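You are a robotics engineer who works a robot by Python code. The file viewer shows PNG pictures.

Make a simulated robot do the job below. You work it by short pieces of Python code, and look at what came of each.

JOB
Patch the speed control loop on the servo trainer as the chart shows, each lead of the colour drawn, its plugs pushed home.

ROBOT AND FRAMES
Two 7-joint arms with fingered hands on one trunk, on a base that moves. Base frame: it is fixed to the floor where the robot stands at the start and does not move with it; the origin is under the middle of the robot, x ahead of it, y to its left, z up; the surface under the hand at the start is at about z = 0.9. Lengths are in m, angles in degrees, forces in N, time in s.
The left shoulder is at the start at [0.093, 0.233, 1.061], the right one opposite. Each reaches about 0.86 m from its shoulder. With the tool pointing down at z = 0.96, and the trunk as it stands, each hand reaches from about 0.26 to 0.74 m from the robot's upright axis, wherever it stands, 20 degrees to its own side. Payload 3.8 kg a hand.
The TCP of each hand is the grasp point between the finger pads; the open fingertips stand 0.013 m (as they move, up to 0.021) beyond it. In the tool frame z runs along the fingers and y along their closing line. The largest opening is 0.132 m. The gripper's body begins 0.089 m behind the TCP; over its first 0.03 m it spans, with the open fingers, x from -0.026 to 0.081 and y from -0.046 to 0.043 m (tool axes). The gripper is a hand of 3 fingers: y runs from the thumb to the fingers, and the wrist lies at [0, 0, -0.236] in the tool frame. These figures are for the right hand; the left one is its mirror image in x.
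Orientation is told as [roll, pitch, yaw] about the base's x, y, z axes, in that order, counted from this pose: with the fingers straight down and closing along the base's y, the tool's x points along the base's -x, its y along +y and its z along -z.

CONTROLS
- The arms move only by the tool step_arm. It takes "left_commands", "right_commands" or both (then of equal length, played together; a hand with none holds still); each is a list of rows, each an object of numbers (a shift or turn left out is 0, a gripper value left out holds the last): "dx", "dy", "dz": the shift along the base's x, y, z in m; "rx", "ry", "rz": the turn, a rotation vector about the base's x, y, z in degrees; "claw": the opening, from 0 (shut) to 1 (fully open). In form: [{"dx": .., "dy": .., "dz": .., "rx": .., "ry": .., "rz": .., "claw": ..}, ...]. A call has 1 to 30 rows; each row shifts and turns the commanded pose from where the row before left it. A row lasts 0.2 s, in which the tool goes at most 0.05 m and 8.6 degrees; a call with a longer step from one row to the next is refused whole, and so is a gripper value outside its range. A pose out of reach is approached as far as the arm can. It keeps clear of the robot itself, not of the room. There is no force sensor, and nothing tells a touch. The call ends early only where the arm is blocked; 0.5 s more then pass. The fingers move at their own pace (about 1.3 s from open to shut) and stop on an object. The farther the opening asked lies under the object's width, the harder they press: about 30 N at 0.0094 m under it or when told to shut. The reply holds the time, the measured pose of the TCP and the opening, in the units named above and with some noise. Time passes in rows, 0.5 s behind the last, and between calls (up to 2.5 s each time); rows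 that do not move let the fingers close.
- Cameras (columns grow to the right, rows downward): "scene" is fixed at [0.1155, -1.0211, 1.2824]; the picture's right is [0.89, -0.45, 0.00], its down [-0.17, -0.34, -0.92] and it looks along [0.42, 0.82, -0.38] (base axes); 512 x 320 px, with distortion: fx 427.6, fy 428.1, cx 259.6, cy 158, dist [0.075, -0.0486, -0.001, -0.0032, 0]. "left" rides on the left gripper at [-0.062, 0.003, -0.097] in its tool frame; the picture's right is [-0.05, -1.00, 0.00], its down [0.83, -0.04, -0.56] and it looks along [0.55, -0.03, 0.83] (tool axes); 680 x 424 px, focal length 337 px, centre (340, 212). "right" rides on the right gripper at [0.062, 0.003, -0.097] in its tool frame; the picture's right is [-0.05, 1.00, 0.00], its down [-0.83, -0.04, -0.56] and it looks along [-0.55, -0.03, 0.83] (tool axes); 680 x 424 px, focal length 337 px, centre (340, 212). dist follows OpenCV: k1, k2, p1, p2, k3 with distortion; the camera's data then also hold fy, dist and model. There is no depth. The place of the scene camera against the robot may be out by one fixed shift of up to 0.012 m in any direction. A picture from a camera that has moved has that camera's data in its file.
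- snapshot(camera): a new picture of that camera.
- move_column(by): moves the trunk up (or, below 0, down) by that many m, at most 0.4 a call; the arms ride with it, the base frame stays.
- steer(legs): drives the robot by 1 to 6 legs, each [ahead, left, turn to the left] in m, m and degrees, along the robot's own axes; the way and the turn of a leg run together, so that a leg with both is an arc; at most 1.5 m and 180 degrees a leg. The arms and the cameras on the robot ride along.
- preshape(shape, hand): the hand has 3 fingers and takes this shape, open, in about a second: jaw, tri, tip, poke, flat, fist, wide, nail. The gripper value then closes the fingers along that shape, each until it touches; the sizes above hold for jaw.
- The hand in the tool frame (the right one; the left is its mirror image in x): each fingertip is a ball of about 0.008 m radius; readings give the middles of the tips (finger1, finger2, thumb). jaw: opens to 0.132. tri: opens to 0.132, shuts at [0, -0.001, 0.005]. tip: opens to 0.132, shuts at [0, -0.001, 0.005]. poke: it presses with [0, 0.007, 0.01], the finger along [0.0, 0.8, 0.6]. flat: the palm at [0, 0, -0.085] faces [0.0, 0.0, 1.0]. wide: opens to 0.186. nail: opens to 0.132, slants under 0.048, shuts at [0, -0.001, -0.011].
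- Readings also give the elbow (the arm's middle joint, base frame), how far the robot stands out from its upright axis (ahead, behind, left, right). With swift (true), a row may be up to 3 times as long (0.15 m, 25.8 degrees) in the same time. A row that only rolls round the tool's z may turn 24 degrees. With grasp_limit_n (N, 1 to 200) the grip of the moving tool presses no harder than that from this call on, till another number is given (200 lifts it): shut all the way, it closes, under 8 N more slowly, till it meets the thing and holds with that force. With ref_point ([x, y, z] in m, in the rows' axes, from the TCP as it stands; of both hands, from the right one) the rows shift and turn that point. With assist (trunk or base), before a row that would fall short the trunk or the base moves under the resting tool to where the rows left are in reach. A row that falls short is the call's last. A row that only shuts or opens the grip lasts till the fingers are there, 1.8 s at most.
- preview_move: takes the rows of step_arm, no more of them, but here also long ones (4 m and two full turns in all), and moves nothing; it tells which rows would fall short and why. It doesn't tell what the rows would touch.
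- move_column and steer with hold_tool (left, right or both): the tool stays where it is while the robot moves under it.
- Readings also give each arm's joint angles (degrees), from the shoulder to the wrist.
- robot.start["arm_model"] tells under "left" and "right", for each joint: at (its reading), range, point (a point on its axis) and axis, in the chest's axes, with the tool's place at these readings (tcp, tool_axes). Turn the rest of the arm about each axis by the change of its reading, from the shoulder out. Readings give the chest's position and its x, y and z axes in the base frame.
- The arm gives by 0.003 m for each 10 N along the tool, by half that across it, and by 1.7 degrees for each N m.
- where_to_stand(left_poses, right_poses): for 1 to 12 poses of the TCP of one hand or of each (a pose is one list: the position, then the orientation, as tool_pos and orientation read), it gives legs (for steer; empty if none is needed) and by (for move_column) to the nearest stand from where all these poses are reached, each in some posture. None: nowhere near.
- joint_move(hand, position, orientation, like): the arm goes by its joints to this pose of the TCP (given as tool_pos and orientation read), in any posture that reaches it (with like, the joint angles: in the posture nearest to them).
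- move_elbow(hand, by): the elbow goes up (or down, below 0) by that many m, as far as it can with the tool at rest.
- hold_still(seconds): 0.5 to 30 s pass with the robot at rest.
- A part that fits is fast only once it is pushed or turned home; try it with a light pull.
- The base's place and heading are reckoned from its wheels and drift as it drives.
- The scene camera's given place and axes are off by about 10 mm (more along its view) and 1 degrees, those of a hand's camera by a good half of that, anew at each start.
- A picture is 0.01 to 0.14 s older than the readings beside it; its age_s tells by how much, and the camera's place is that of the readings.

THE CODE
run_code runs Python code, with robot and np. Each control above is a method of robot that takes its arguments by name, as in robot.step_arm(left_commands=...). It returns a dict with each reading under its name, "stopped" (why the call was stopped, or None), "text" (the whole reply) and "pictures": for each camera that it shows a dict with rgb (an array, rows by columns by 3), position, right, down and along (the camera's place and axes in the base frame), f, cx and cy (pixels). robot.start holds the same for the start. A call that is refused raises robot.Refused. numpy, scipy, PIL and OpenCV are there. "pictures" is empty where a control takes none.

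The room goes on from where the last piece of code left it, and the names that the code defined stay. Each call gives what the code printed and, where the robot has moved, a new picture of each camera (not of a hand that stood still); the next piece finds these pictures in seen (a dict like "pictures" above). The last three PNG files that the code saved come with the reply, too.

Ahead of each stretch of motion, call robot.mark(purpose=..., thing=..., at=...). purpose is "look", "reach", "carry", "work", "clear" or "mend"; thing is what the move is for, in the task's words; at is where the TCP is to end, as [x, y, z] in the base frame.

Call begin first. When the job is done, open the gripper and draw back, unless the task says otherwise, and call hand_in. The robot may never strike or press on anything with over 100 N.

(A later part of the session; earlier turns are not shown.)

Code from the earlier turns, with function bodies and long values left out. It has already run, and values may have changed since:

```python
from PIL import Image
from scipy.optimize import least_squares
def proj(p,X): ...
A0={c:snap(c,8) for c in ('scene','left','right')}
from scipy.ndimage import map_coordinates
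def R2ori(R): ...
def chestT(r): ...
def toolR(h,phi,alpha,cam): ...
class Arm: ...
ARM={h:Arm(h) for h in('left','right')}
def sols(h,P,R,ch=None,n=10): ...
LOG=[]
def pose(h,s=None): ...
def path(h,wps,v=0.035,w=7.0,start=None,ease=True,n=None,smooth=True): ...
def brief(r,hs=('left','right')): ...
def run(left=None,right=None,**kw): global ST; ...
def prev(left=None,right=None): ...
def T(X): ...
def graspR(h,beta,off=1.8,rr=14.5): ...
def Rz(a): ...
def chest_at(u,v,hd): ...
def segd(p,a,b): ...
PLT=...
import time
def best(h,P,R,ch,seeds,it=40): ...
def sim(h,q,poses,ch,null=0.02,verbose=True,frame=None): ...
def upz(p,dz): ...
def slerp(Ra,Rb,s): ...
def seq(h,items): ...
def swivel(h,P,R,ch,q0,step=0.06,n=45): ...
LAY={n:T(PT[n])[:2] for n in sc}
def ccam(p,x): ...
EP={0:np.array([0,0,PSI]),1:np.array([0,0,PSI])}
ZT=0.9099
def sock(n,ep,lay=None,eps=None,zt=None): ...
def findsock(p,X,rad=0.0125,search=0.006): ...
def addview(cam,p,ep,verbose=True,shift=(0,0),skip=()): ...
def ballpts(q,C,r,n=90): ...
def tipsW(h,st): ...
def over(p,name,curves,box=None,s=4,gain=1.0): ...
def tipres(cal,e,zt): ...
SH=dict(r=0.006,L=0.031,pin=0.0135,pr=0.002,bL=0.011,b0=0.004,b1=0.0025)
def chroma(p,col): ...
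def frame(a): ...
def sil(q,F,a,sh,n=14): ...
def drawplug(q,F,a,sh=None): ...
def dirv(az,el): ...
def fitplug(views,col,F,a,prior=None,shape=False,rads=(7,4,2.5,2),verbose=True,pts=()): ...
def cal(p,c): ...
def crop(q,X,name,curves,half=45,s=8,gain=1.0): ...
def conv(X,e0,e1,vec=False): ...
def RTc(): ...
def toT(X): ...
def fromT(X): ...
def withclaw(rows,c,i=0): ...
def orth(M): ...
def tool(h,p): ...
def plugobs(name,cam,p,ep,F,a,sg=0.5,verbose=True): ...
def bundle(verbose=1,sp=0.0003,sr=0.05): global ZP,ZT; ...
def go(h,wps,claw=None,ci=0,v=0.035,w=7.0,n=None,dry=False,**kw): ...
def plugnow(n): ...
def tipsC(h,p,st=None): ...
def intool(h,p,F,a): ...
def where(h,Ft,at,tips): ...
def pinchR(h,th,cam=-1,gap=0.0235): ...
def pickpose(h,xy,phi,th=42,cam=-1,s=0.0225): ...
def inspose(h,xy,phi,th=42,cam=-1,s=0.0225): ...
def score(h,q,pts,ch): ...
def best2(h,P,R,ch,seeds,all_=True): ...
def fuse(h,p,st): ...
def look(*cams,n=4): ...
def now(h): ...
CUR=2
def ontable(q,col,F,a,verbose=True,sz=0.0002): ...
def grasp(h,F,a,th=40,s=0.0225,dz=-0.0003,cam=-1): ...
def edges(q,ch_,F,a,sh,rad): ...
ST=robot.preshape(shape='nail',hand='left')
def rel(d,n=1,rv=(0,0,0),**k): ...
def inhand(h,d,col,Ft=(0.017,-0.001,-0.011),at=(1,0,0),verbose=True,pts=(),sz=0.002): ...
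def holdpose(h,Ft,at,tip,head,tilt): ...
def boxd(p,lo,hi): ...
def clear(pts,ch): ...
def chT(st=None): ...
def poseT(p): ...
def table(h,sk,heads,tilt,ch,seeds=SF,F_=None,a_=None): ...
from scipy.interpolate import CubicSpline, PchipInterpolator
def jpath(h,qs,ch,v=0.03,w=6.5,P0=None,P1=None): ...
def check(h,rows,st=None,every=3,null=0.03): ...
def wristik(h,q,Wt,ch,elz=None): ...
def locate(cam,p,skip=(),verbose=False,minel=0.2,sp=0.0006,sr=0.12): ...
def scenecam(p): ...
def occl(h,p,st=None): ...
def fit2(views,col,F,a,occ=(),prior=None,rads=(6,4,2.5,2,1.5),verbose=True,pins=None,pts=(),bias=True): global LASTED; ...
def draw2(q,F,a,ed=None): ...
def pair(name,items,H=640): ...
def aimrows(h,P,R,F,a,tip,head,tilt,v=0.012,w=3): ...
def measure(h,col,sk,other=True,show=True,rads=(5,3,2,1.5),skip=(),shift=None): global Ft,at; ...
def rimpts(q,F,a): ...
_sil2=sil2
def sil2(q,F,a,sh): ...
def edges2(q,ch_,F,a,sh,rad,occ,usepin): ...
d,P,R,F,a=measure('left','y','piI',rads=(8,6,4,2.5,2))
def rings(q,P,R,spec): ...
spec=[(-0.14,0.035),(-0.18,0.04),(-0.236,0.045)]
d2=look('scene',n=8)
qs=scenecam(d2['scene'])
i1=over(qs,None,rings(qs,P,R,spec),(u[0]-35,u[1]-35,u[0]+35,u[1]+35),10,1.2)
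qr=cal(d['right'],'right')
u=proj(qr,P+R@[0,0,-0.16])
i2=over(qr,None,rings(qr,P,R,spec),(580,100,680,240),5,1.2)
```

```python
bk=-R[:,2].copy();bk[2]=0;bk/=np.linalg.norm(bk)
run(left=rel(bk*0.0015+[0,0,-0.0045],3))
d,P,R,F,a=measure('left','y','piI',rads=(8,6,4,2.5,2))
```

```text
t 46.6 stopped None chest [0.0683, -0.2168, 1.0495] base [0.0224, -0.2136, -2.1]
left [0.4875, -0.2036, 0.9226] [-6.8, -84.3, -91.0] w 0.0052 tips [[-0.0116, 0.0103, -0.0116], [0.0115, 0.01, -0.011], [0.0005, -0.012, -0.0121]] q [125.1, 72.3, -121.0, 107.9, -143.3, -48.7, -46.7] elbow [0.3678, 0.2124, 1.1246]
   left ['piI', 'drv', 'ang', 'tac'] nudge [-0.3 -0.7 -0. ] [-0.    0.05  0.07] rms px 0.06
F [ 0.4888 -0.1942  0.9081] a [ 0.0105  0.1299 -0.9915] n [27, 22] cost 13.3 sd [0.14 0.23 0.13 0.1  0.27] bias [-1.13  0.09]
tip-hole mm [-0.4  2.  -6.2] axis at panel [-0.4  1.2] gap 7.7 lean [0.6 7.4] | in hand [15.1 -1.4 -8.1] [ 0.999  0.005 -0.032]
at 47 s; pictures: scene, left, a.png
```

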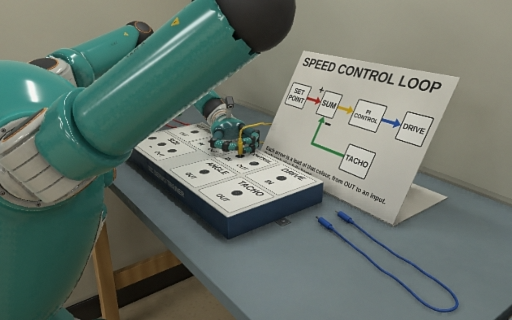

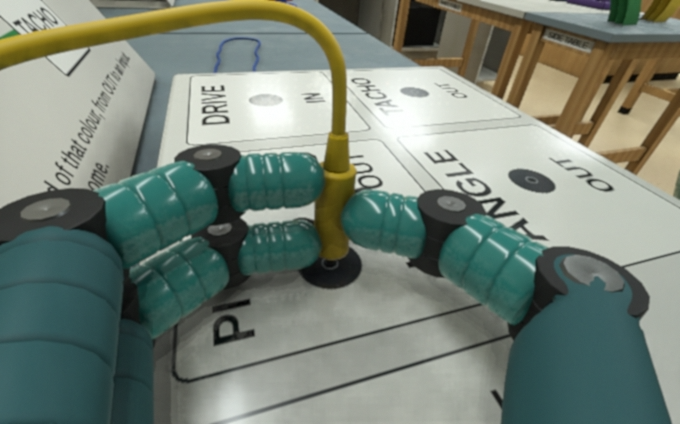

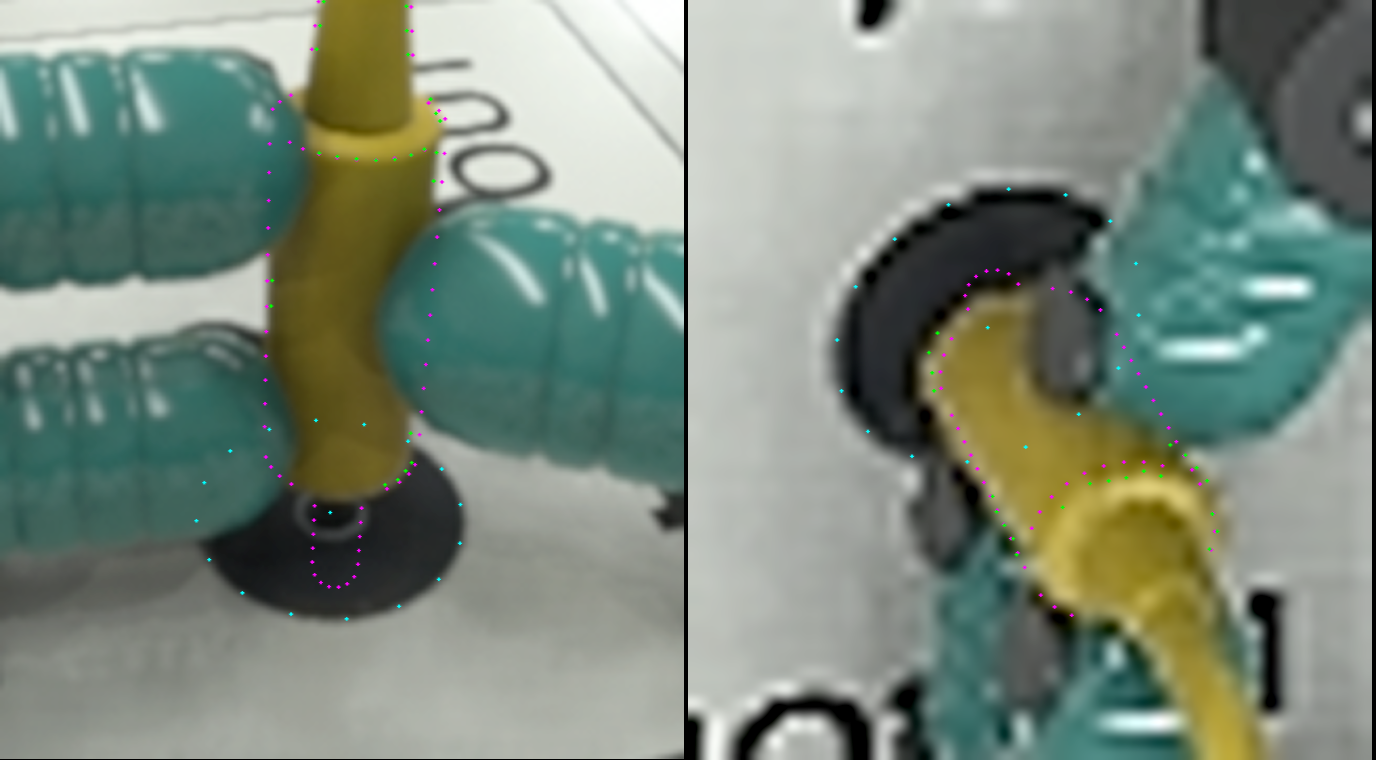

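```python
run(left=rel(bk*0.0003+[0,0,-0.0026],2))
d,P,R,F,a=measure('left','y','piI',show=False)
run(left=[{'claw':0.14}])
d,P,R,F,a=measure('left','y','piI',rads=(8,6,4,2.5,2))
```

```text
t 47.3 stopped None chest [0.0682, -0.2167, 1.0495] base [0.0224, -0.2135, -2.1]
left [0.4884, -0.204, 0.9222] [-6.0, -84.4, -92.0] w 0.0052 tips [[-0.0116, 0.0103, -0.0116], [0.0115, 0.01, -0.011], [0.0005, -0.012, -0.0121]] q [124.9, 72.2, -120.9, 107.8, -143.2, -48.8, -47.0] elbow [0.3738, 0.2112, 1.1284]
tip-hole mm [-0.3  2.2 -6.4] axis at panel [-0.4  1.3] gap 7.4 lean [0.7 7.9] | in hand [14.8 -1.3 -8.3] [ 0.999  0.003 -0.042]
t 48.6 stopped None chest [0.0684, -0.2168, 1.0495] base [0.0224, -0.2136, -2.1]
left [0.4868, -0.2037, 0.916] [-6.5, -84.1, -91.4] w 0.0201 tips [[-0.0119, 0.0168, -0.0101], [0.0119, 0.0191, -0.0109], [0.0003, -0.0189, -0.0125]] q [124.6, 72.1, -121.0, 107.9, -143.2, -48.5, -47.3] elbow [0.3697, 0.2143, 1.123]
   left ['piI', 'drv', 'ang', 'tac'] nudge [-0.3 -0.9 -0.6] [ 0.03  0.03 -0.  ] rms px 0.05
F [ 0.4892 -0.1945  0.9081] a [ 0.0026 -0.004  -1.    ] n [53, 41] cost 30.3 sd [0.06 0.18 0.12 0.12 0.26] bias [-1.38  0.08]
tip-hole mm [-0.  -0.1 -6.4] axis at panel [-0.  -0.1] gap 7.6 lean [ 0.1 -0.2] | in hand [10.6 -0.2 -8.9] [0.994 0.014 0.105]
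at 49 s; pictures: scene, left, a.png
```

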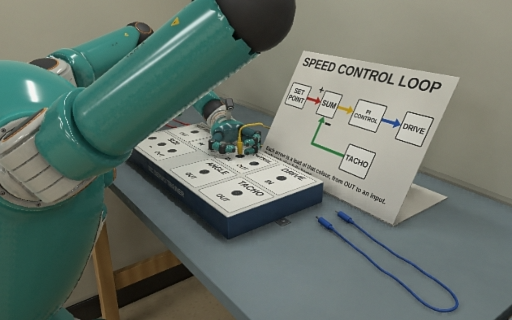

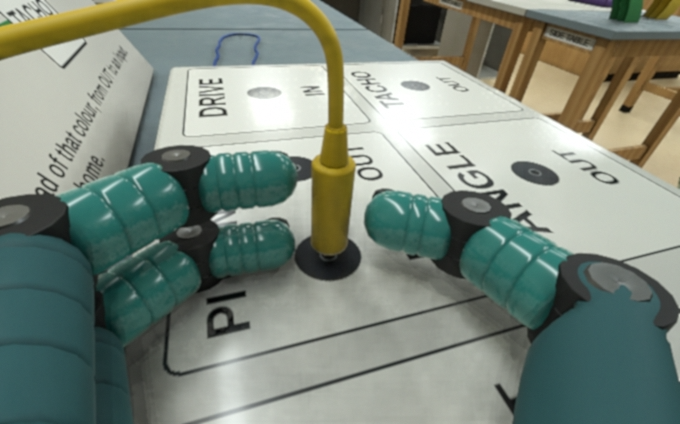

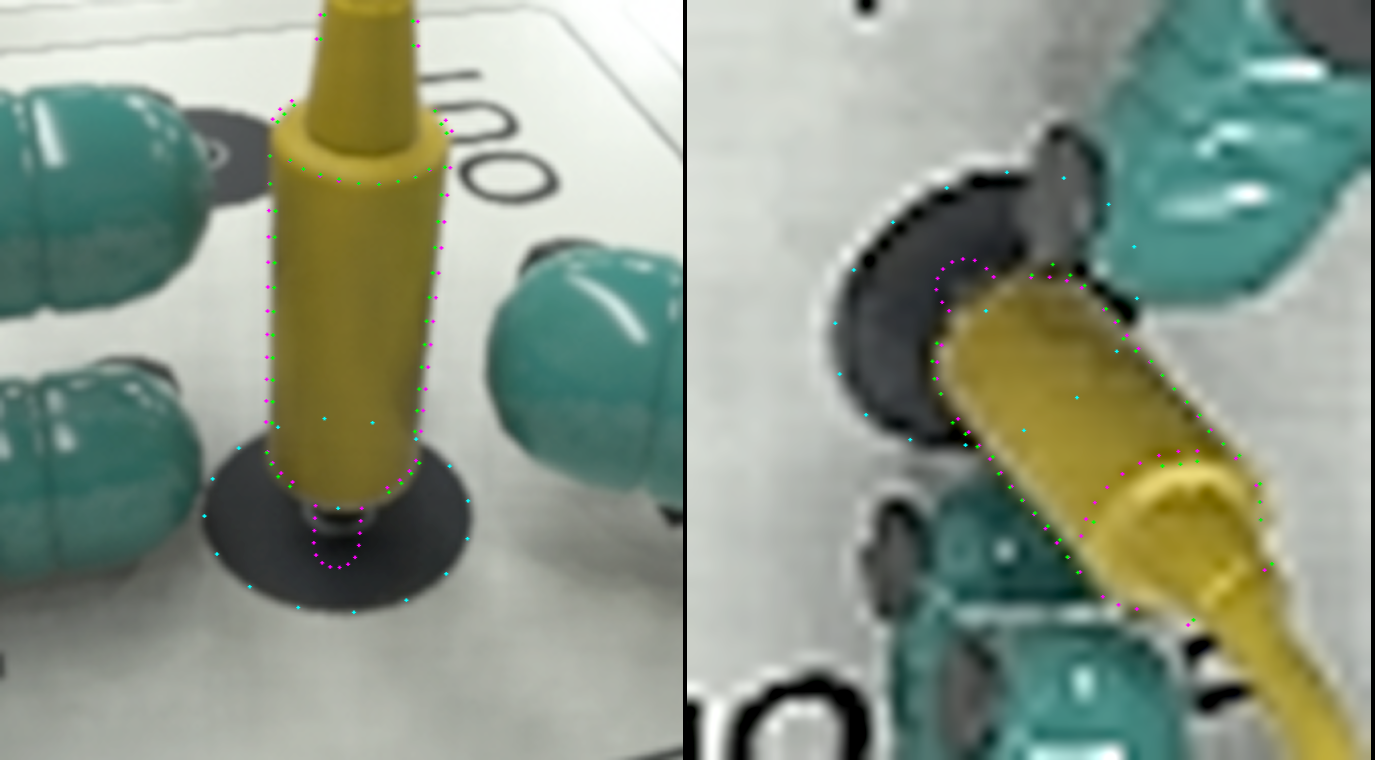

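```python
def seatpose(h,F,head,th=10,sT=0.0215):
    """hand round an upright plug whose front face is at F: thumb sT above it, plug at the tips' equator"""
    R=toolR(h,head+np.degrees(EP[CUR][2]),90-th,1);return F+[0,0,sT]-R@[0,-0.0008,-0.0112],R
Fs=np.r_[sock('piI',CUR)[:2],F[2]]
P1,R1=seatpose('left',Fs,-108)
print(P1,P,tool('left',d['left'])[0])
# the lower finger rests on the panel, so the commanded pose is a little below the measured one
rows=path('left',[(P1+[0,0,0.0008],R1)],v=0.006,w=2,start=(P,R));run(left=rows)
Ft,at=R1.T@(Fs-P1),R1.T@[0,0,-1]
d,P,R,F,a=measure('left','y','piI');print('want',(R1.T@(Fs-P1)*1000).round(1))
```

```text
[ 0.4885 -0.2055  0.9276] [ 0.4878 -0.2042  0.9167] [ 0.4878 -0.2042  0.9167]
t 50.1 stopped None chest [0.0687, -0.2168, 1.0494] base [0.0224, -0.2136, -2.1]
left [0.4896, -0.2044, 0.9283] [-1.9, -80.2, -96.2] w 0.0201 tips [[-0.0119, 0.0168, -0.0101], [0.0124, 0.0181, -0.0099], [0.0003, -0.0189, -0.0125]] q [129.9, 72.8, -123.1, 108.8, -146.3, -46.1, -42.3] elbow [0.3646, 0.2108, 1.1433]
   left ['piI', 'piO', 'drv', 'ang', 'tac'] nudge [ 0.5 -0.2 -0.5] [-0.01 -0.    0.06] rms px 0.13
F [ 0.4896 -0.1927  0.9078] a [ 0.0108  0.0584 -0.9982] n [51, 34] cost 28.0 sd [0.08 0.19 0.16 0.13 0.19] bias [-1.14  0.06]
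tip-hole mm [ 0.4  2.6 -6.6] axis at panel [0.4 2.2] gap 7.3 lean [0.6 3.3] | in hand [22.6 -2.2 -8. ] [0.994 0.009 0.112]
want [21.2 -0.8 -7.5]
at 50 s; pictures: scene, left, a.png
```

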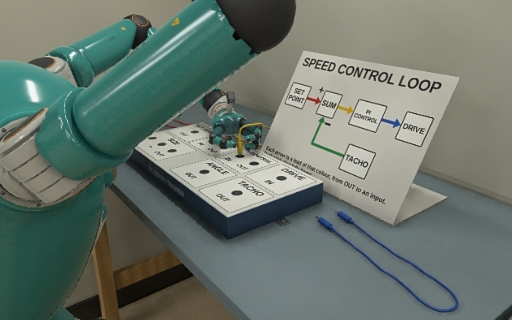

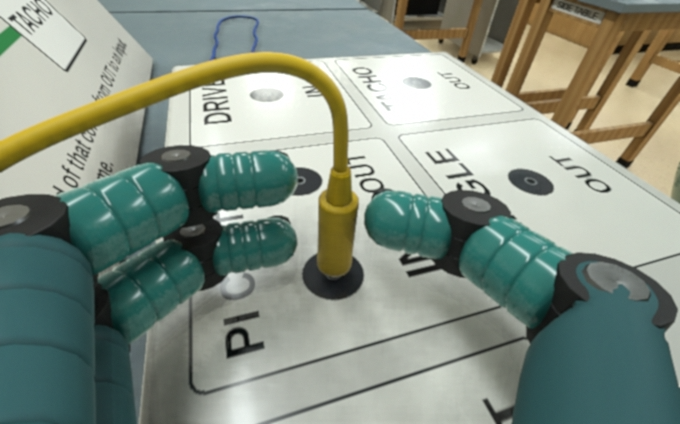

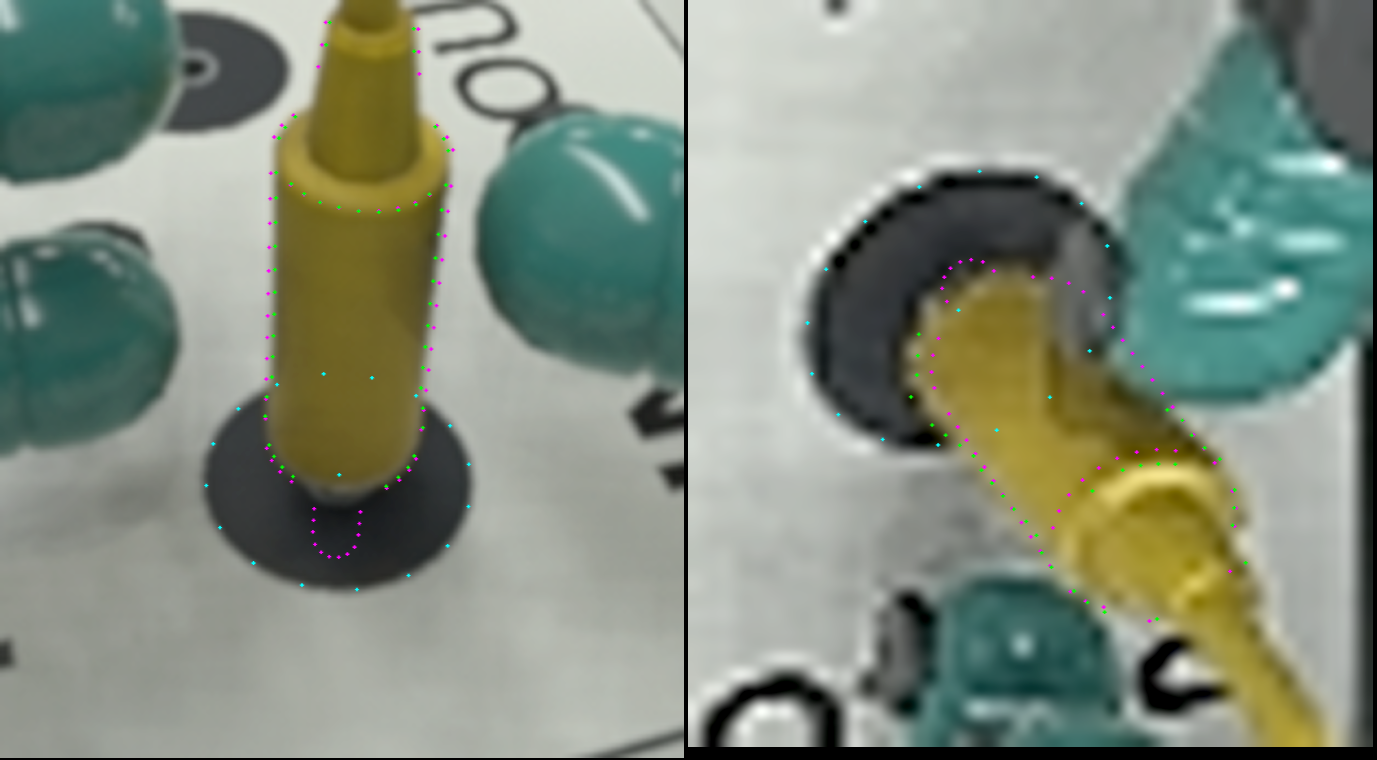

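```python
def depth(h,col,sk,z0,show=True,name='a.png',d=None,skip=()):
    """gap under a plug that stands upright in its socket"""
    d=d or look(h);q,o=locate(h,d[h],skip=skip);X=sock(sk,CUR);F0=np.r_[X[:2],ZT+z0];dn=np.array([0,0,-1.])
    F,a=fit2([q],col,F0,dn,occl(h,d[h],d['st']),prior=lambda F,a:np.r_[(F-F0)[:2]/0.00008,(a-dn)/0.003],rads=(9,6,4,2.5,2),verbose=False,pins=[False])
    P,R=tool(h,d[h]);sh=q['position']-cal(d[h],h)['position']
    print('gap %.1f mm'%((F[2]-ZT)*1000),'n',int((LASTED[0][2]>0).sum()),'in hand',(R.T@(F-P-sh)*1000).round(1),'sockets',list(o))
    if show: pair(name,[(q,F-a*.012,draw2(q,F,a,LASTED[0]),0.03*337/np.linalg.norm(F-q['position']))],700)
    return d,P+sh,R,F
d,P,R,F=depth('left','y','piI',0.0075,show=False,d=d)
P1,R1=seatpose('left',F,-108);print((P1-P)*1000)
run(left=rel(P1-P))
run(left=[{'claw':0.0}],grasp_limit_n=25)
d,P,R,F=depth('left','y','piI',0.0075)
```

```text
gap 5.0 mm n 53 in hand [24.6 -2.4 -5.8] sockets ['piI', 'piO', 'drv', 'ang', 'tac']
[-1.8925 -0.8651 -3.6654]
t 50.6 stopped None chest [0.0687, -0.2168, 1.0494] base [0.0224, -0.2135, -2.1]
left [0.4861, -0.2059, 0.9243] [-2.0, -80.2, -96.3] w 0.0201 tips [[-0.0119, 0.0168, -0.0101], [0.0124, 0.0181, -0.0099], [0.0003, -0.0189, -0.0125]] q [129.3, 72.7, -122.9, 109.3, -146.1, -45.6, -43.1] elbow [0.3674, 0.2117, 1.1411]
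t 51.7 stopped None chest [0.0688, -0.2168, 1.0494] base [0.0224, -0.2136, -2.1]
left [0.4873, -0.206, 0.9248] [-1.8, -80.2, -96.5] w 0.0084 tips [[-0.0119, 0.01, -0.0127], [0.012, 0.0107, -0.0117], [0.0003, -0.0139, -0.0126]] q [129.3, 72.7, -122.9, 109.2, -146.1, -45.6, -43.1] elbow [0.3674, 0.2117, 1.1411]
gap 5.0 mm n 27 in hand [21.5 -0.4 -8.2] sockets ['piI', 'drv', 'ang', 'tac']
at 52 s; pictures: scene, left, a.png
```

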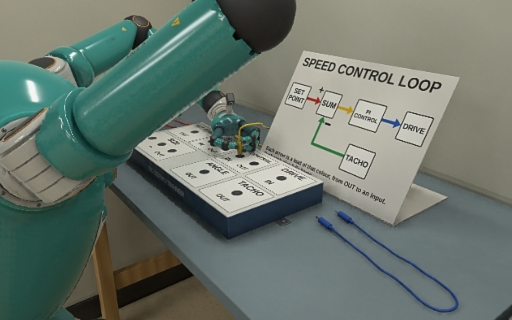

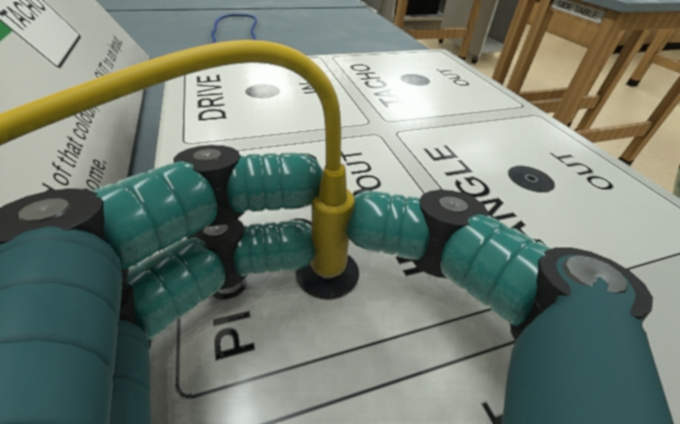

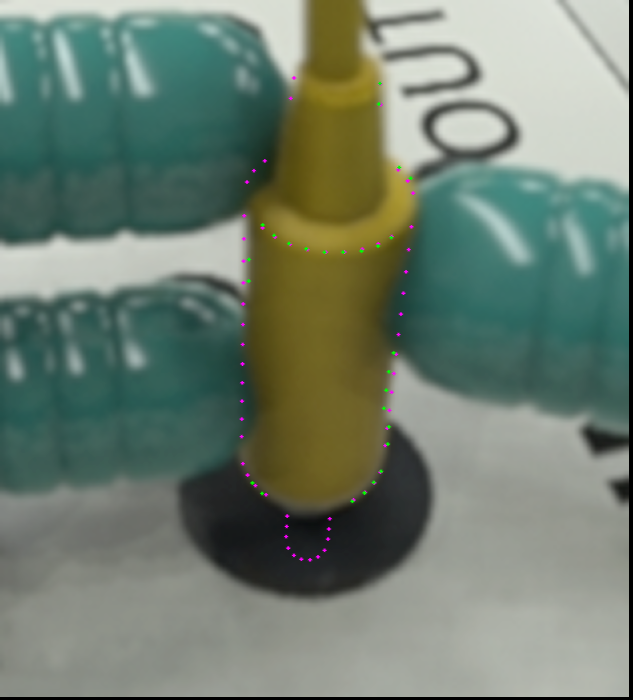

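```python
run(left=rel([0,0,-0.008],4))
d,P,R,F=depth('left','y','piI',0.001);print(P)
```

```text
t 53.0 stopped None chest [0.0683, -0.2168, 1.0495] base [0.0224, -0.2135, -2.1]
left [0.4854, -0.2068, 0.9223] [0.1, -80.3, -98.5] w 0.0066 tips [[-0.0119, 0.01, -0.0127], [0.012, 0.0107, -0.0117], [-0.0005, -0.012, -0.0125]] q [128.6, 72.4, -122.5, 108.9, -146.0, -45.7, -43.7] elbow [0.3671, 0.2081, 1.1378]
gap 2.8 mm n 24 in hand [21.  -0.3 -8.9] sockets ['piI', 'drv', 'ang', 'tac']
[ 0.4878 -0.2067  0.9225]
at 53 s; pictures: scene, a.png
```

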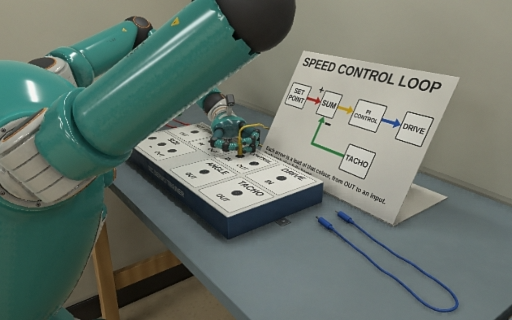

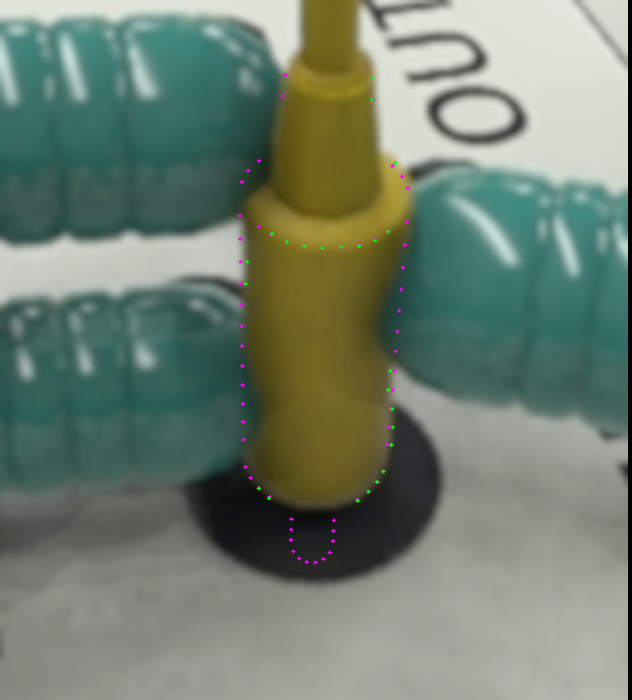

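```python
Ft,at=R.T@(F-P),R.T@[0,0,-1]
d,P,R,F,a=measure('left','y','piI',rads=(4,3,2,1.5))
d2=look('scene',n=12);qs=scenecam(d2['scene']);X=sock('piI',CUR);t=np.linspace(0,2*np.pi,16,endpoint=False);ring=X+0.0109*np.c_[np.cos(t),np.sin(t),0*t]
pair('b.png',[(qs,F-a*.012,[],16),(qs,F-a*.012,draw2(qs,F,a)+[(proj(qs,ring),(0,255,255))],16)],640)
```

```text
left ['piI', 'drv', 'ang', 'tac'] nudge [-1.1 -0.4 -0.2] [ 0.04 -0.09 -0.03] rms px 0.06
F [ 0.4895 -0.1931  0.9053] a [-0.0045  0.0146 -0.9999] n [25, 17] cost 14.8 sd [0.1  0.19 0.2  0.12 0.22] bias [-0.05  0.2 ]
tip-hole mm [ 0.1  1.6 -9.2] axis at panel [0.1 1.4] gap 4.8 lean [-0.3  0.8] | in hand [ 19.3  -0.3 -10.5] [ 0.988 -0.007  0.155]
at 53 s; pictures: a.png, b.png
```

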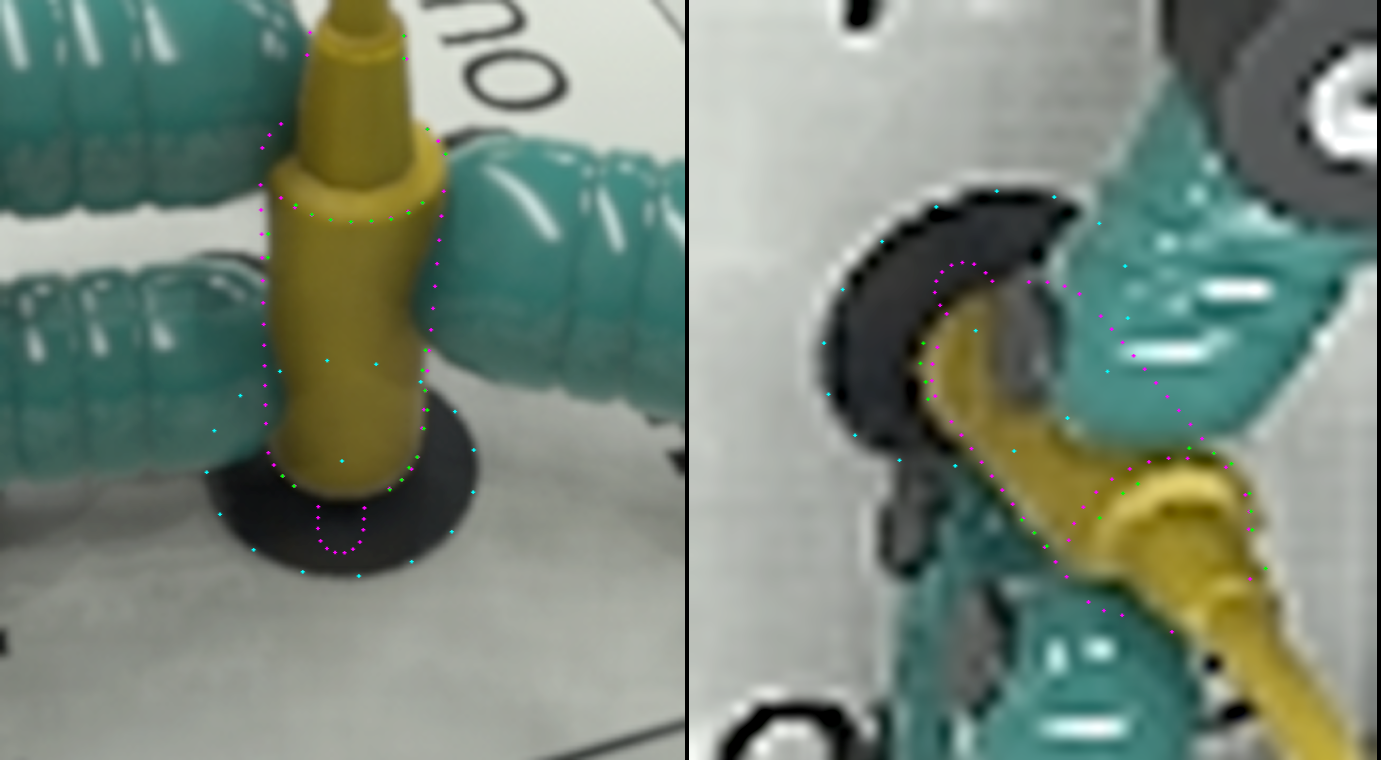

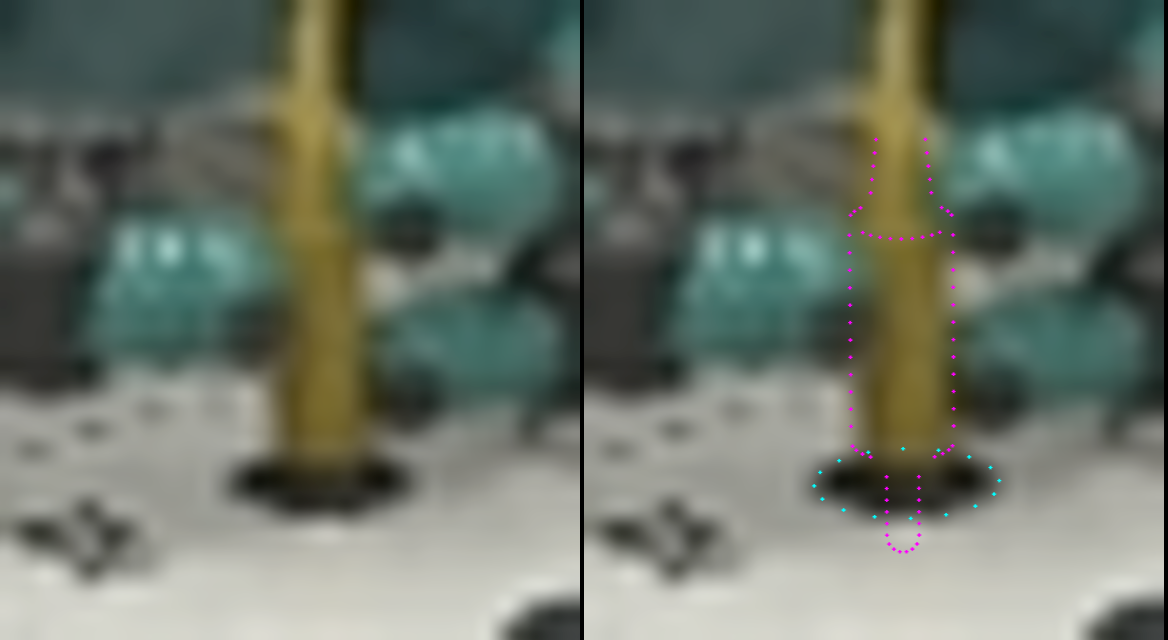

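```python
def scgap(col,sk,z0,name='b.png',show=True):
    """gap as the low scene camera sees it"""
    d2=look('scene',n=10);qs=scenecam(d2['scene']);X=sock(sk,CUR);t=np.linspace(0,2*np.pi,16,endpoint=False);ring=X+0.0109*np.c_[np.cos(t),np.sin(t),0*t];F=X+[0,0,z0]
    if show: pair(name,[(qs,F+[0,0,.012],[],16),(qs,F+[0,0,.012],draw2(qs,F,np.array([0,0,-1.]))+[(proj(qs,ring),(0,255,255))],16)],480)
    return qs
run(left=rel([0,0,-0.003],2))
d,P,R,F=depth('left','y','piI',0.001);print(P);qs=scgap('y','piI',F[2]-ZT)
```

```text
t 53.7 stopped None chest [0.0685, -0.2168, 1.0494] base [0.0224, -0.2136, -2.1]
left [0.4875, -0.2069, 0.9187] [-0.1, -80.2, -98.1] w 0.0066 tips [[-0.0119, 0.01, -0.0127], [0.012, 0.0107, -0.0117], [-0.0005, -0.012, -0.0125]] q [128.1, 72.1, -122.4, 108.7, -146.0, -45.6, -44.1] elbow [0.3696, 0.212, 1.1384]
gap 0.2 mm n 24 in hand [20.  -0.8 -9.2] sockets ['piI', 'drv', 'ang', 'tac']
[ 0.4881 -0.2069  0.9188]
at 54 s; pictures: scene, left, a.png, b.png
```

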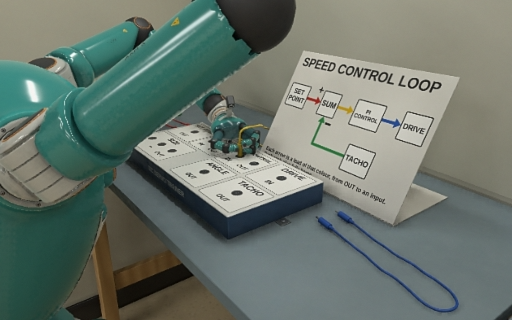

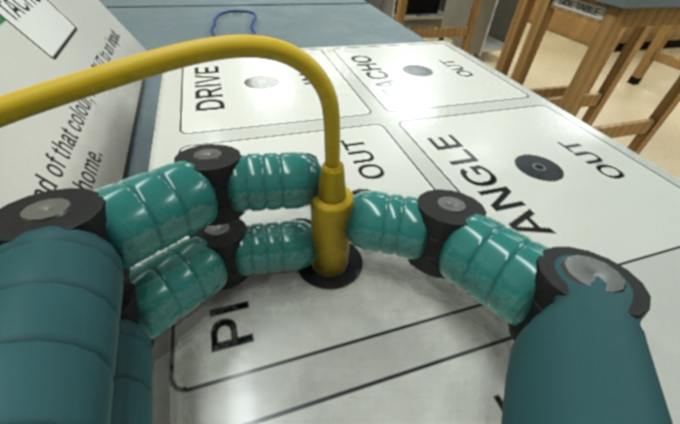

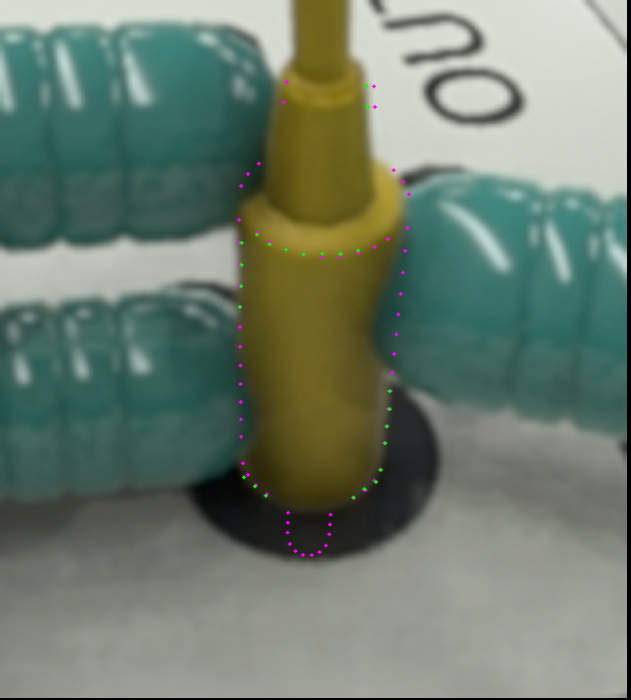

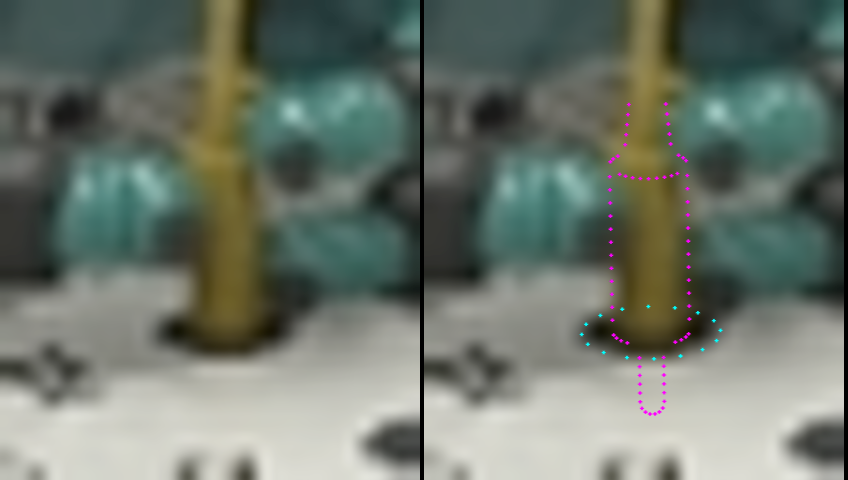

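```python
run(left=rel([0,0,-0.0015]))
d,P,R,F=depth('left','y','piI',0.0,show=False);print(P)
run(left=rel([0,0,0.003],1,claw=0.0)+rel([0,0,0.006],3),grasp_limit_n=4)
d,P,R,F=depth('left','y','piI',0.0);print(P)
```

```text
t 54.0 stopped None chest [0.0685, -0.2171, 1.0489] base [0.0224, -0.2136, -2.1]
left [0.4877, -0.2069, 0.9184] [-0.1, -80.2, -98.1] w 0.0066 tips [[-0.0119, 0.01, -0.0127], [0.012, 0.0107, -0.0117], [-0.0005, -0.012, -0.0125]] q [127.9, 72.0, -122.4, 108.4, -146.0, -45.8, -44.1] elbow [0.3696, 0.212, 1.1384]
gap -0.1 mm n 24 in hand [20.  -1.  -9.2] sockets ['piI', 'drv', 'ang', 'tac']
[ 0.4885 -0.2069  0.9185]
t 55.1 stopped None chest [0.0702, -0.2183, 1.0504] base [0.0224, -0.2136, -2.1]
left [0.4866, -0.2061, 0.9201] [-0.6, -79.9, -97.8] w 0.007 tips [[-0.0118, 0.0099, -0.0107], [0.012, 0.0107, -0.0117], [-0.0001, -0.0138, -0.0118]] q [128.4, 72.5, -122.5, 109.0, -146.3, -45.5, -43.7] elbow [0.3698, 0.2112, 1.1395]
gap 0.2 mm n 28 in hand [20.7 -0.6 -7.8] sockets ['piI', 'drv', 'ang', 'tac']
[ 0.488  -0.2058  0.9197]
at 55 s; pictures: scene, a.png
```

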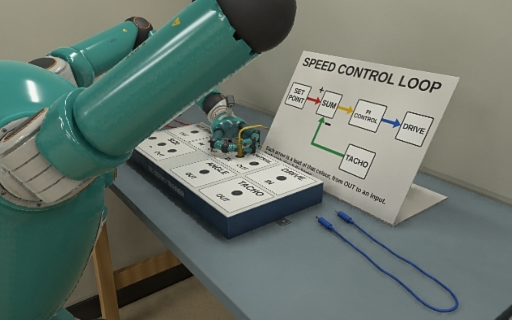

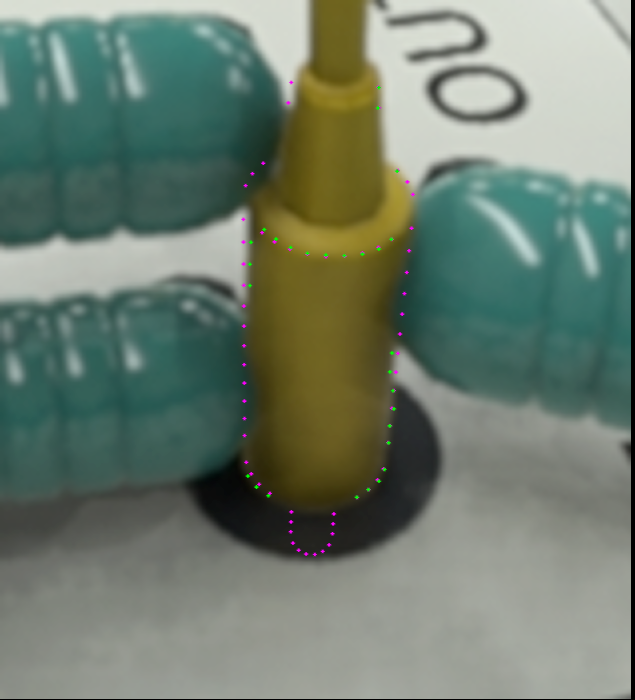

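```python
robot.mark(purpose='clear',thing='yellow plug in PI CONTROL IN',at=(P+[0.005,0.05,0.04]).tolist())
run(left=rel([0,0,0.0012])+[{'claw':0.2}],grasp_limit_n=200)
d,P,R,F=depth('left','y','piI',0.0,show=False)
FT0,AT0=np.array([0.0168,-0.0011,-0.0082]),np.array([1.,0,0])
def pickT(h,xy,phi): return np.r_[np.array(xy)-0.002*dirv(np.radians(phi),0)[:2],0.8485],toolR(h,phi,0,-1)
def insT(h,sk,head,tilt=5): return poseT(holdpose(h,FT0*[1 if h=='left' else -1,1,1],AT0*(1 if h=='left' else -1),sock(sk,CUR)-[0,0,0.007],head,tilt))
SFL=[[125,80,-110,115,-120,-35,-65],[120,60,-90,100,-80,-30,-100]];SPL=[[130,70,-100,90,-70,80,-60]]
def bs(h,p,ch,seeds):
    b=best2(h,*p,ch,seeds,False);return round(b[0])
for st in[(-0.07,-0.2,0),(-0.09,-0.2,-8),(-0.12,-0.2,-15),(-0.12,-0.18,0),(-0.16,-0.17,0),(-0.20,-0.17,0),(-0.12,-0.22,10)]:
    ch=chest_at(*st)
    print(st,{n:bs('left',pickT('left',*PLT[n]),ch,SPL) for n in('y2','g1','r1','r2')},{n:[bs('left',insT('left',n,a),ch,SFL) for a in(-105,-90,-75,-60)] for n in('sumO','sum-','sum+','set','tac')})
```

```text
t 56.6 stopped None chest [0.0698, -0.2182, 1.0505] base [0.0224, -0.2135, -2.1]
left [0.4858, -0.2059, 0.9222] [-0.5, -80.0, -97.8] w 0.0248 tips [[-0.0126, 0.0221, -0.011], [0.0123, 0.0211, -0.0106], [0.0003, -0.0217, -0.0122]] q [128.6, 72.6, -122.5, 109.0, -146.3, -45.6, -43.4] elbow [0.3668, 0.2078, 1.1389]
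  (readings differ by 4.3 mm)
gap -0.6 mm n 51 in hand [24.3 -0.5 -7.5] sockets ['piI', 'piO', 'drv', 'ang']
(-0.07, -0.2, 0) {'y2': 37, 'g1': 24, 'r1': 39, 'r2': 39} {'sumO': [17, 19, 7, -99], 'sum-': [11, 16, 10, -99], 'sum+': [6, 9, 14, 5], 'set': [14, 17, 25, 22], 'tac': [31, 32, 26, 22]}
(-0.09, -0.2, -8) {'y2': 37, 'g1': 18, 'r1': 39, 'r2': 38} {'sumO': [14, 17, 6, -99], 'sum-': [7, 12, 10, -99], 'sum+': [2, 6, 16, 4], 'set': [13, 15, 24, 22], 'tac': [31, 30, 22, 18]}
(-0.12, -0.2, -15) {'y2': 36, 'g1': 11, 'r1': 37, 'r2': 37} {'sumO': [10, 18, 8, -99], 'sum-': [5, 19, 12, 0], 'sum+': [-99, 23, 17, 6], 'set': [11, 14, 22, 24], 'tac': [30, 29, 20, 16]}
(-0.12, -0.18, 0) {'y2': -99, 'g1': 30, 'r1': 40, 'r2': 38} {'sumO': [19, 27, 16, 6], 'sum-': [14, 20, 18, 7], 'sum+': [11, 15, 22, 11], 'set': [17, 20, 28, 31], 'tac': [29, 31, 32, 32]}
(-0.16, -0.17, 0) {'y2': -99, 'g1': 33, 'r1': 38, 'r2': 35} {'sumO': [19, 27, 25, 14], 'sum-': [17, 23, 26, 14], 'sum+': [13, 17, 26, 17], 'set': [18, 21, 27, 39], 'tac': [27, 30, 31, 35]}
(-0.2, -0.17, 0) {'y2': -99, 'g1': 38, 'r1': 35, 'r2': -99} {'sumO': [19, 26, 33, 22], 'sum-': [18, 22, 33, 22], 'sum+': [16, 19, 27, 24], 'set': [-99, 22, 28, 41], 'tac': [24, 28, 31, 37]}
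(-0.12, -0.22, 10) {'y2': -99, 'g1': 39, 'r1': 38, 'r2': 34} {'sumO': [18, 24, 26, 14], 'sum-': [16, 20, 28, 16], 'sum+': [12, 16, 22, 20], 'set': [15, 20, 25, 39], 'tac': [28, 30, 31, 35]}
at 57 s; pictures: scene, left
```

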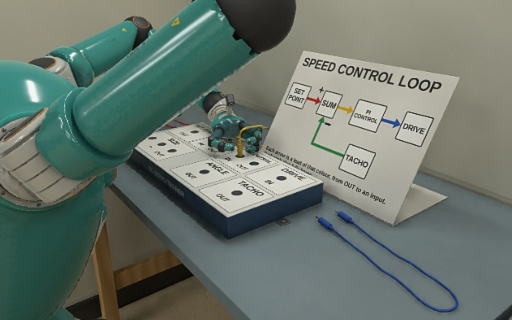

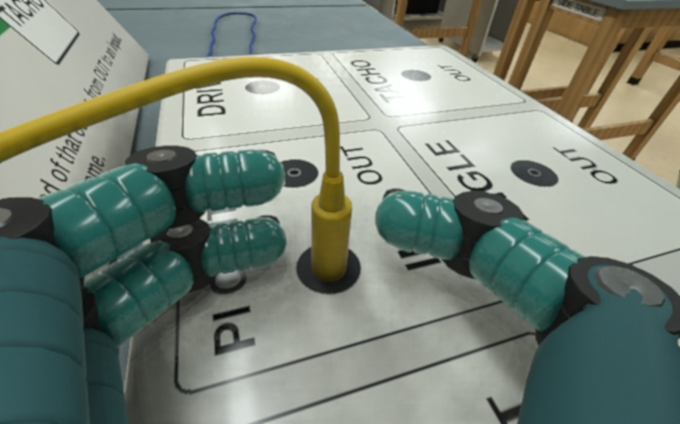

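```python
INS=['piI']
def handballs(h,held=False):
    m=1 if h=='right' else -1
    b=[(x,0.018,-0.011,0.010) for x in(-.012,.012)]+[(0,-0.018,-0.011,0.010)]+[(x,0.055,-0.04,0.014) for x in(-.012,.012)]+[(0,-0.055,-0.04,0.014),(0,0.025,-0.11,0.028),(0,-0.025,-0.11,0.028),(m*0.068,0,-0.10,0.02),(0,0,-0.16,0.032),(0,0,-0.2,0.039),(0,0,-0.236,0.042)]
    if held: b.append((-m*0.028,0,-0.008,0.003))
    return np.array(b)
def boxD(P,lo,hi):
    d=np.maximum(np.array(lo)-P,P-np.array(hi));return np.linalg.norm(np.maximum(d,0),axis=1)+np.minimum(d.max(1),0)
def segD(P,a,b):
    a,b=np.array(a),np.array(b);t=np.clip((P-a)@(b-a)/((b-a)@(b-a)),0,1);return np.linalg.norm(P-a-t[:,None]*(b-a),axis=1)
CN=np.array([-0.929,0,0.371]);CU=np.array([0.371,0,0.929])
def armballs(h,q,ch,held=False):
    P,R,pts,_=ARM[h].fk(q,ch);hb=handballs(h,held);e,w,s=pts[3],pts[5],pts[1]
    C=np.vstack([P+hb[:,:3]@R.T,e,0.7*e+0.3*w,0.4*e+0.6*w,0.2*e+0.8*w,(e+s)/2]);return C,np.r_[hb[:,3],0.06,0.052,0.048,0.044,0.058],P,R
def dists(C,r,ch,other,plugs):
    Tt=(C-np.r_[EP[CUR][:2],0])@RTc();D=[0.475-Tt[:,1],boxD(Tt,[0.195,-1.5,0],[1,0.39,0.851]),boxD(Tt,[0.275,-0.483,0],[0.509,0.008,0.9005])]
    Lc=Tt-[0.553,0,0.851];D.append(boxD(np.c_[Lc@CU,Lc[:,1],Lc@CN],[0,-0.64,-0.1],[0.31,-0.205,0]))
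    loc=(C-ch[1])@ch[0];l2=loc.copy();l2[:,1]-=np.clip(loc[:,1],-0.03,0.03);dt=segD(l2,[0.02,0,0],[0,0,-0.2])-0.15;dt[-1]=9;D.append(dt)
    D.append(np.min([segD(Tt,np.r_[LAY[n],0.9],np.r_[LAY[n],0.965])-0.008 for n in plugs],0) if plugs else dt*0+9)
    D.append((np.linalg.norm(C[:,None]-other[0][None],axis=2)-other[1]).min(1))
    return np.array(D)-r
OBN=['wall','table','trainer','chart','trunk','plugs','other']
def otherballs(h,ch,qo=None):
    o='right' if h=='left' else 'left';C,r,P,R=armballs(o,ST[o+'_joint angles'] if qo is None else qo,ch)
    return np.vstack([C,tipsW(o,ST)]) if qo is None else C,np.r_[r,0.015,0.015,0.015] if qo is None else r
def plan(h,qa,qb,held=False,mid=None,margin=0.03,K=3,extra=None,qo=None,wp=1.0,plugs=None):
    A=ARM[h];ch=chestT(ST);other=otherballs(h,ch,qo);plugs=INS if plugs is None else plugs;qa,qb=np.array(qa,float),np.array(qb,float)
    tk=np.linspace(0,1,K+2);s=np.linspace(0,1,19);B=CubicSpline(tk,np.eye(K+2),bc_type='natural')(s)
    x0=np.array([np.interp(tk[1:-1],[0,.5,1],[qa[j],((qa+qb)/2 if mid is None else np.array(mid))[j],qb[j]]) for j in range(7)]).T
    D0,D1=[dists(*armballs(h,q,ch,held)[:2],ch,other,plugs) for q in(qa,qb)]
    def rs(x,info=False):
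        Q=B@np.vstack([qa,x.reshape(K,7),qb]);r=[(np.diff(Q,axis=0)/25).ravel(),(np.diff(Q,2,axis=0)/6).ravel()];Ps=[];worst=np.full(7,9.)
        for t,q in zip(s,Q):
            C,rad,P,R=armballs(h,q,ch,held);D=dists(C,rad,ch,other,plugs);Ps.append(P)
            need=np.minimum(margin,np.minimum(D0+t*0.25,D1+(1-t)*0.25));r.append(np.maximum(need-D,0).max(1)/0.004)
            if 0.1<t<0.9: worst=np.minimum(worst,D.min(1))
            if extra: r.append(np.atleast_1d(extra(t,toT(P),RTc().T@R)))
        r.append((np.diff(Ps,axis=0)/0.03*wp).ravel());r.append((np.maximum(12-np.minimum(Q-A.lo,A.hi-Q),0)[1:-1]/4).ravel())
        return (Q,worst) if info else np.concatenate(r)
    so=least_squares(rs,x0.ravel(),x_scale=10,max_nfev=14,diff_step=1e-4);Q,worst=rs(so.x,True)
    print('  clearance cm',dict(zip(OBN,(worst*100).round(1).tolist())));return Q
def qnow(h): return np.array(ST[h+'_joint angles'],float)
def ikb(h,P,R,seed,null=0.1):
    q,e,m,pts=ARM[h].ik(np.array(P),R,seed,chestT(ST),it=40,null=null)
    if e>0.001: print('  IK error %.3f'%e)
    return q
def route(h,P1,R1,seed,first=None,held=False,v=0.032,w=6.5,every=3,**kw):
    """rows to (P1,R1) in the posture near seed; first: a straight start to that pose"""
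    P,R=now(h);q0=qnow(h);qa=q0 if first is None else ikb(h,first[0],first[1],q0,0);qb=ikb(h,P1,R1,seed)
    Q=plan(h,qa,qb,held,**kw);qs=[q0]+([] if first is None else [(q0+qa)/2,qa])+list(Q[3::3])
    rows,*_=jpath(h,qs,chestT(ST),v,w,(P,R),(P1,R1));check(h,rows,every=every)
    r=robot.preview_move(**{h+'_commands':rows[:30]});print(len(rows),'rows;',r['text'].split('\nleft f')[0].split('\nright f')[0]);return rows
def nailpose(h,F,a,z,sT=0.0162):
    R=toolR(h,np.degrees(np.arctan2(a[1],a[0])),0,-1);G=F-a*sT-R@[0,-0.001,0];G[2]=z;return G,R
F2,a2=plugnow('y2');Hh,RH=nailpose('left',F2,a2,0.925)
P,R=now('left')
t0=time.time();rows=route('left',Hh,RH,[135,80,-108,85,-70,85,-90],first=(P-R[:,2]*0.055+[0,0,0.012],R));print(time.time()-t0)
```

```text
(readings differ by 4.3 mm)
  (readings differ by 4.3 mm)
  clearance cm {'wall': 13.4, 'table': 7.1, 'trainer': 3.4, 'chart': 4.3, 'trunk': 22.6, 'plugs': 5.7, 'other': 24.6}
1 [ 129   74 -123  109 -147  -47  -42] tcp [ 0.45 -0.27  0.93] el [0.39 0.16 1.14] wr [ 0.52 -0.05  0.97] e0.000 m16 [0.26, 0.08, 0.27]
4 [ 134   85 -128  109 -151  -52  -38] tcp [ 0.48 -0.21  0.95] el [0.36 0.21 1.15] wr [0.53 0.02 0.99] e0.000 m12 [0.21, 0.11, 0.3]
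7 [ 131   94 -123  121 -138  -32  -47] tcp [ 0.5  -0.2   0.96] el [0.32 0.24 1.14] wr [0.47 0.04 0.99] e0.000 m23 [0.17, 0.12, 0.28]
10 [ 130  104 -118  130 -124  -10  -56] tcp [ 0.52 -0.16  0.95] el [0.28 0.27 1.14] wr [0.43 0.05 1.02] e0.000 m13 [0.14, 0.14, 0.25]
13 [ 140  108 -120  132 -109   14  -65] tcp [ 0.55 -0.12  0.94] el [0.26 0.28 1.14] wr [0.43 0.05 1.06] e0.000 m12 [0.13, 0.17, 0.25]
16 [ 144  106 -115  127  -94   38  -74] tcp [ 0.57 -0.07  0.93] el [0.27 0.27 1.15] wr [0.45 0.04 1.1 ] e0.000 m17 [0.14, 0.2, 0.26]
19 [ 146   99 -112  114  -81   60  -83] tcp [ 0.58 -0.02  0.93] el [0.29 0.25 1.17] wr [0.5  0.04 1.14] e0.000 m24 [0.16, 0.2, 0.3]
22 [ 144   90 -112   96  -71   78  -92] tcp [0.6  0.03 0.93] el [0.33 0.22 1.18] wr [0.57 0.04 1.16] e0.000 m26 [0.2, 0.19, 0.32]
24 [ 142   87 -112   88  -68   84  -95] tcp [0.6  0.05 0.93] el [0.34 0.21 1.18] wr [0.6  0.05 1.16] e0.000 m28 [0.21, 0.19, 0.31]
24 rows; every row is in reach
4.928529262542725
at 57 s; pictures: scene
```

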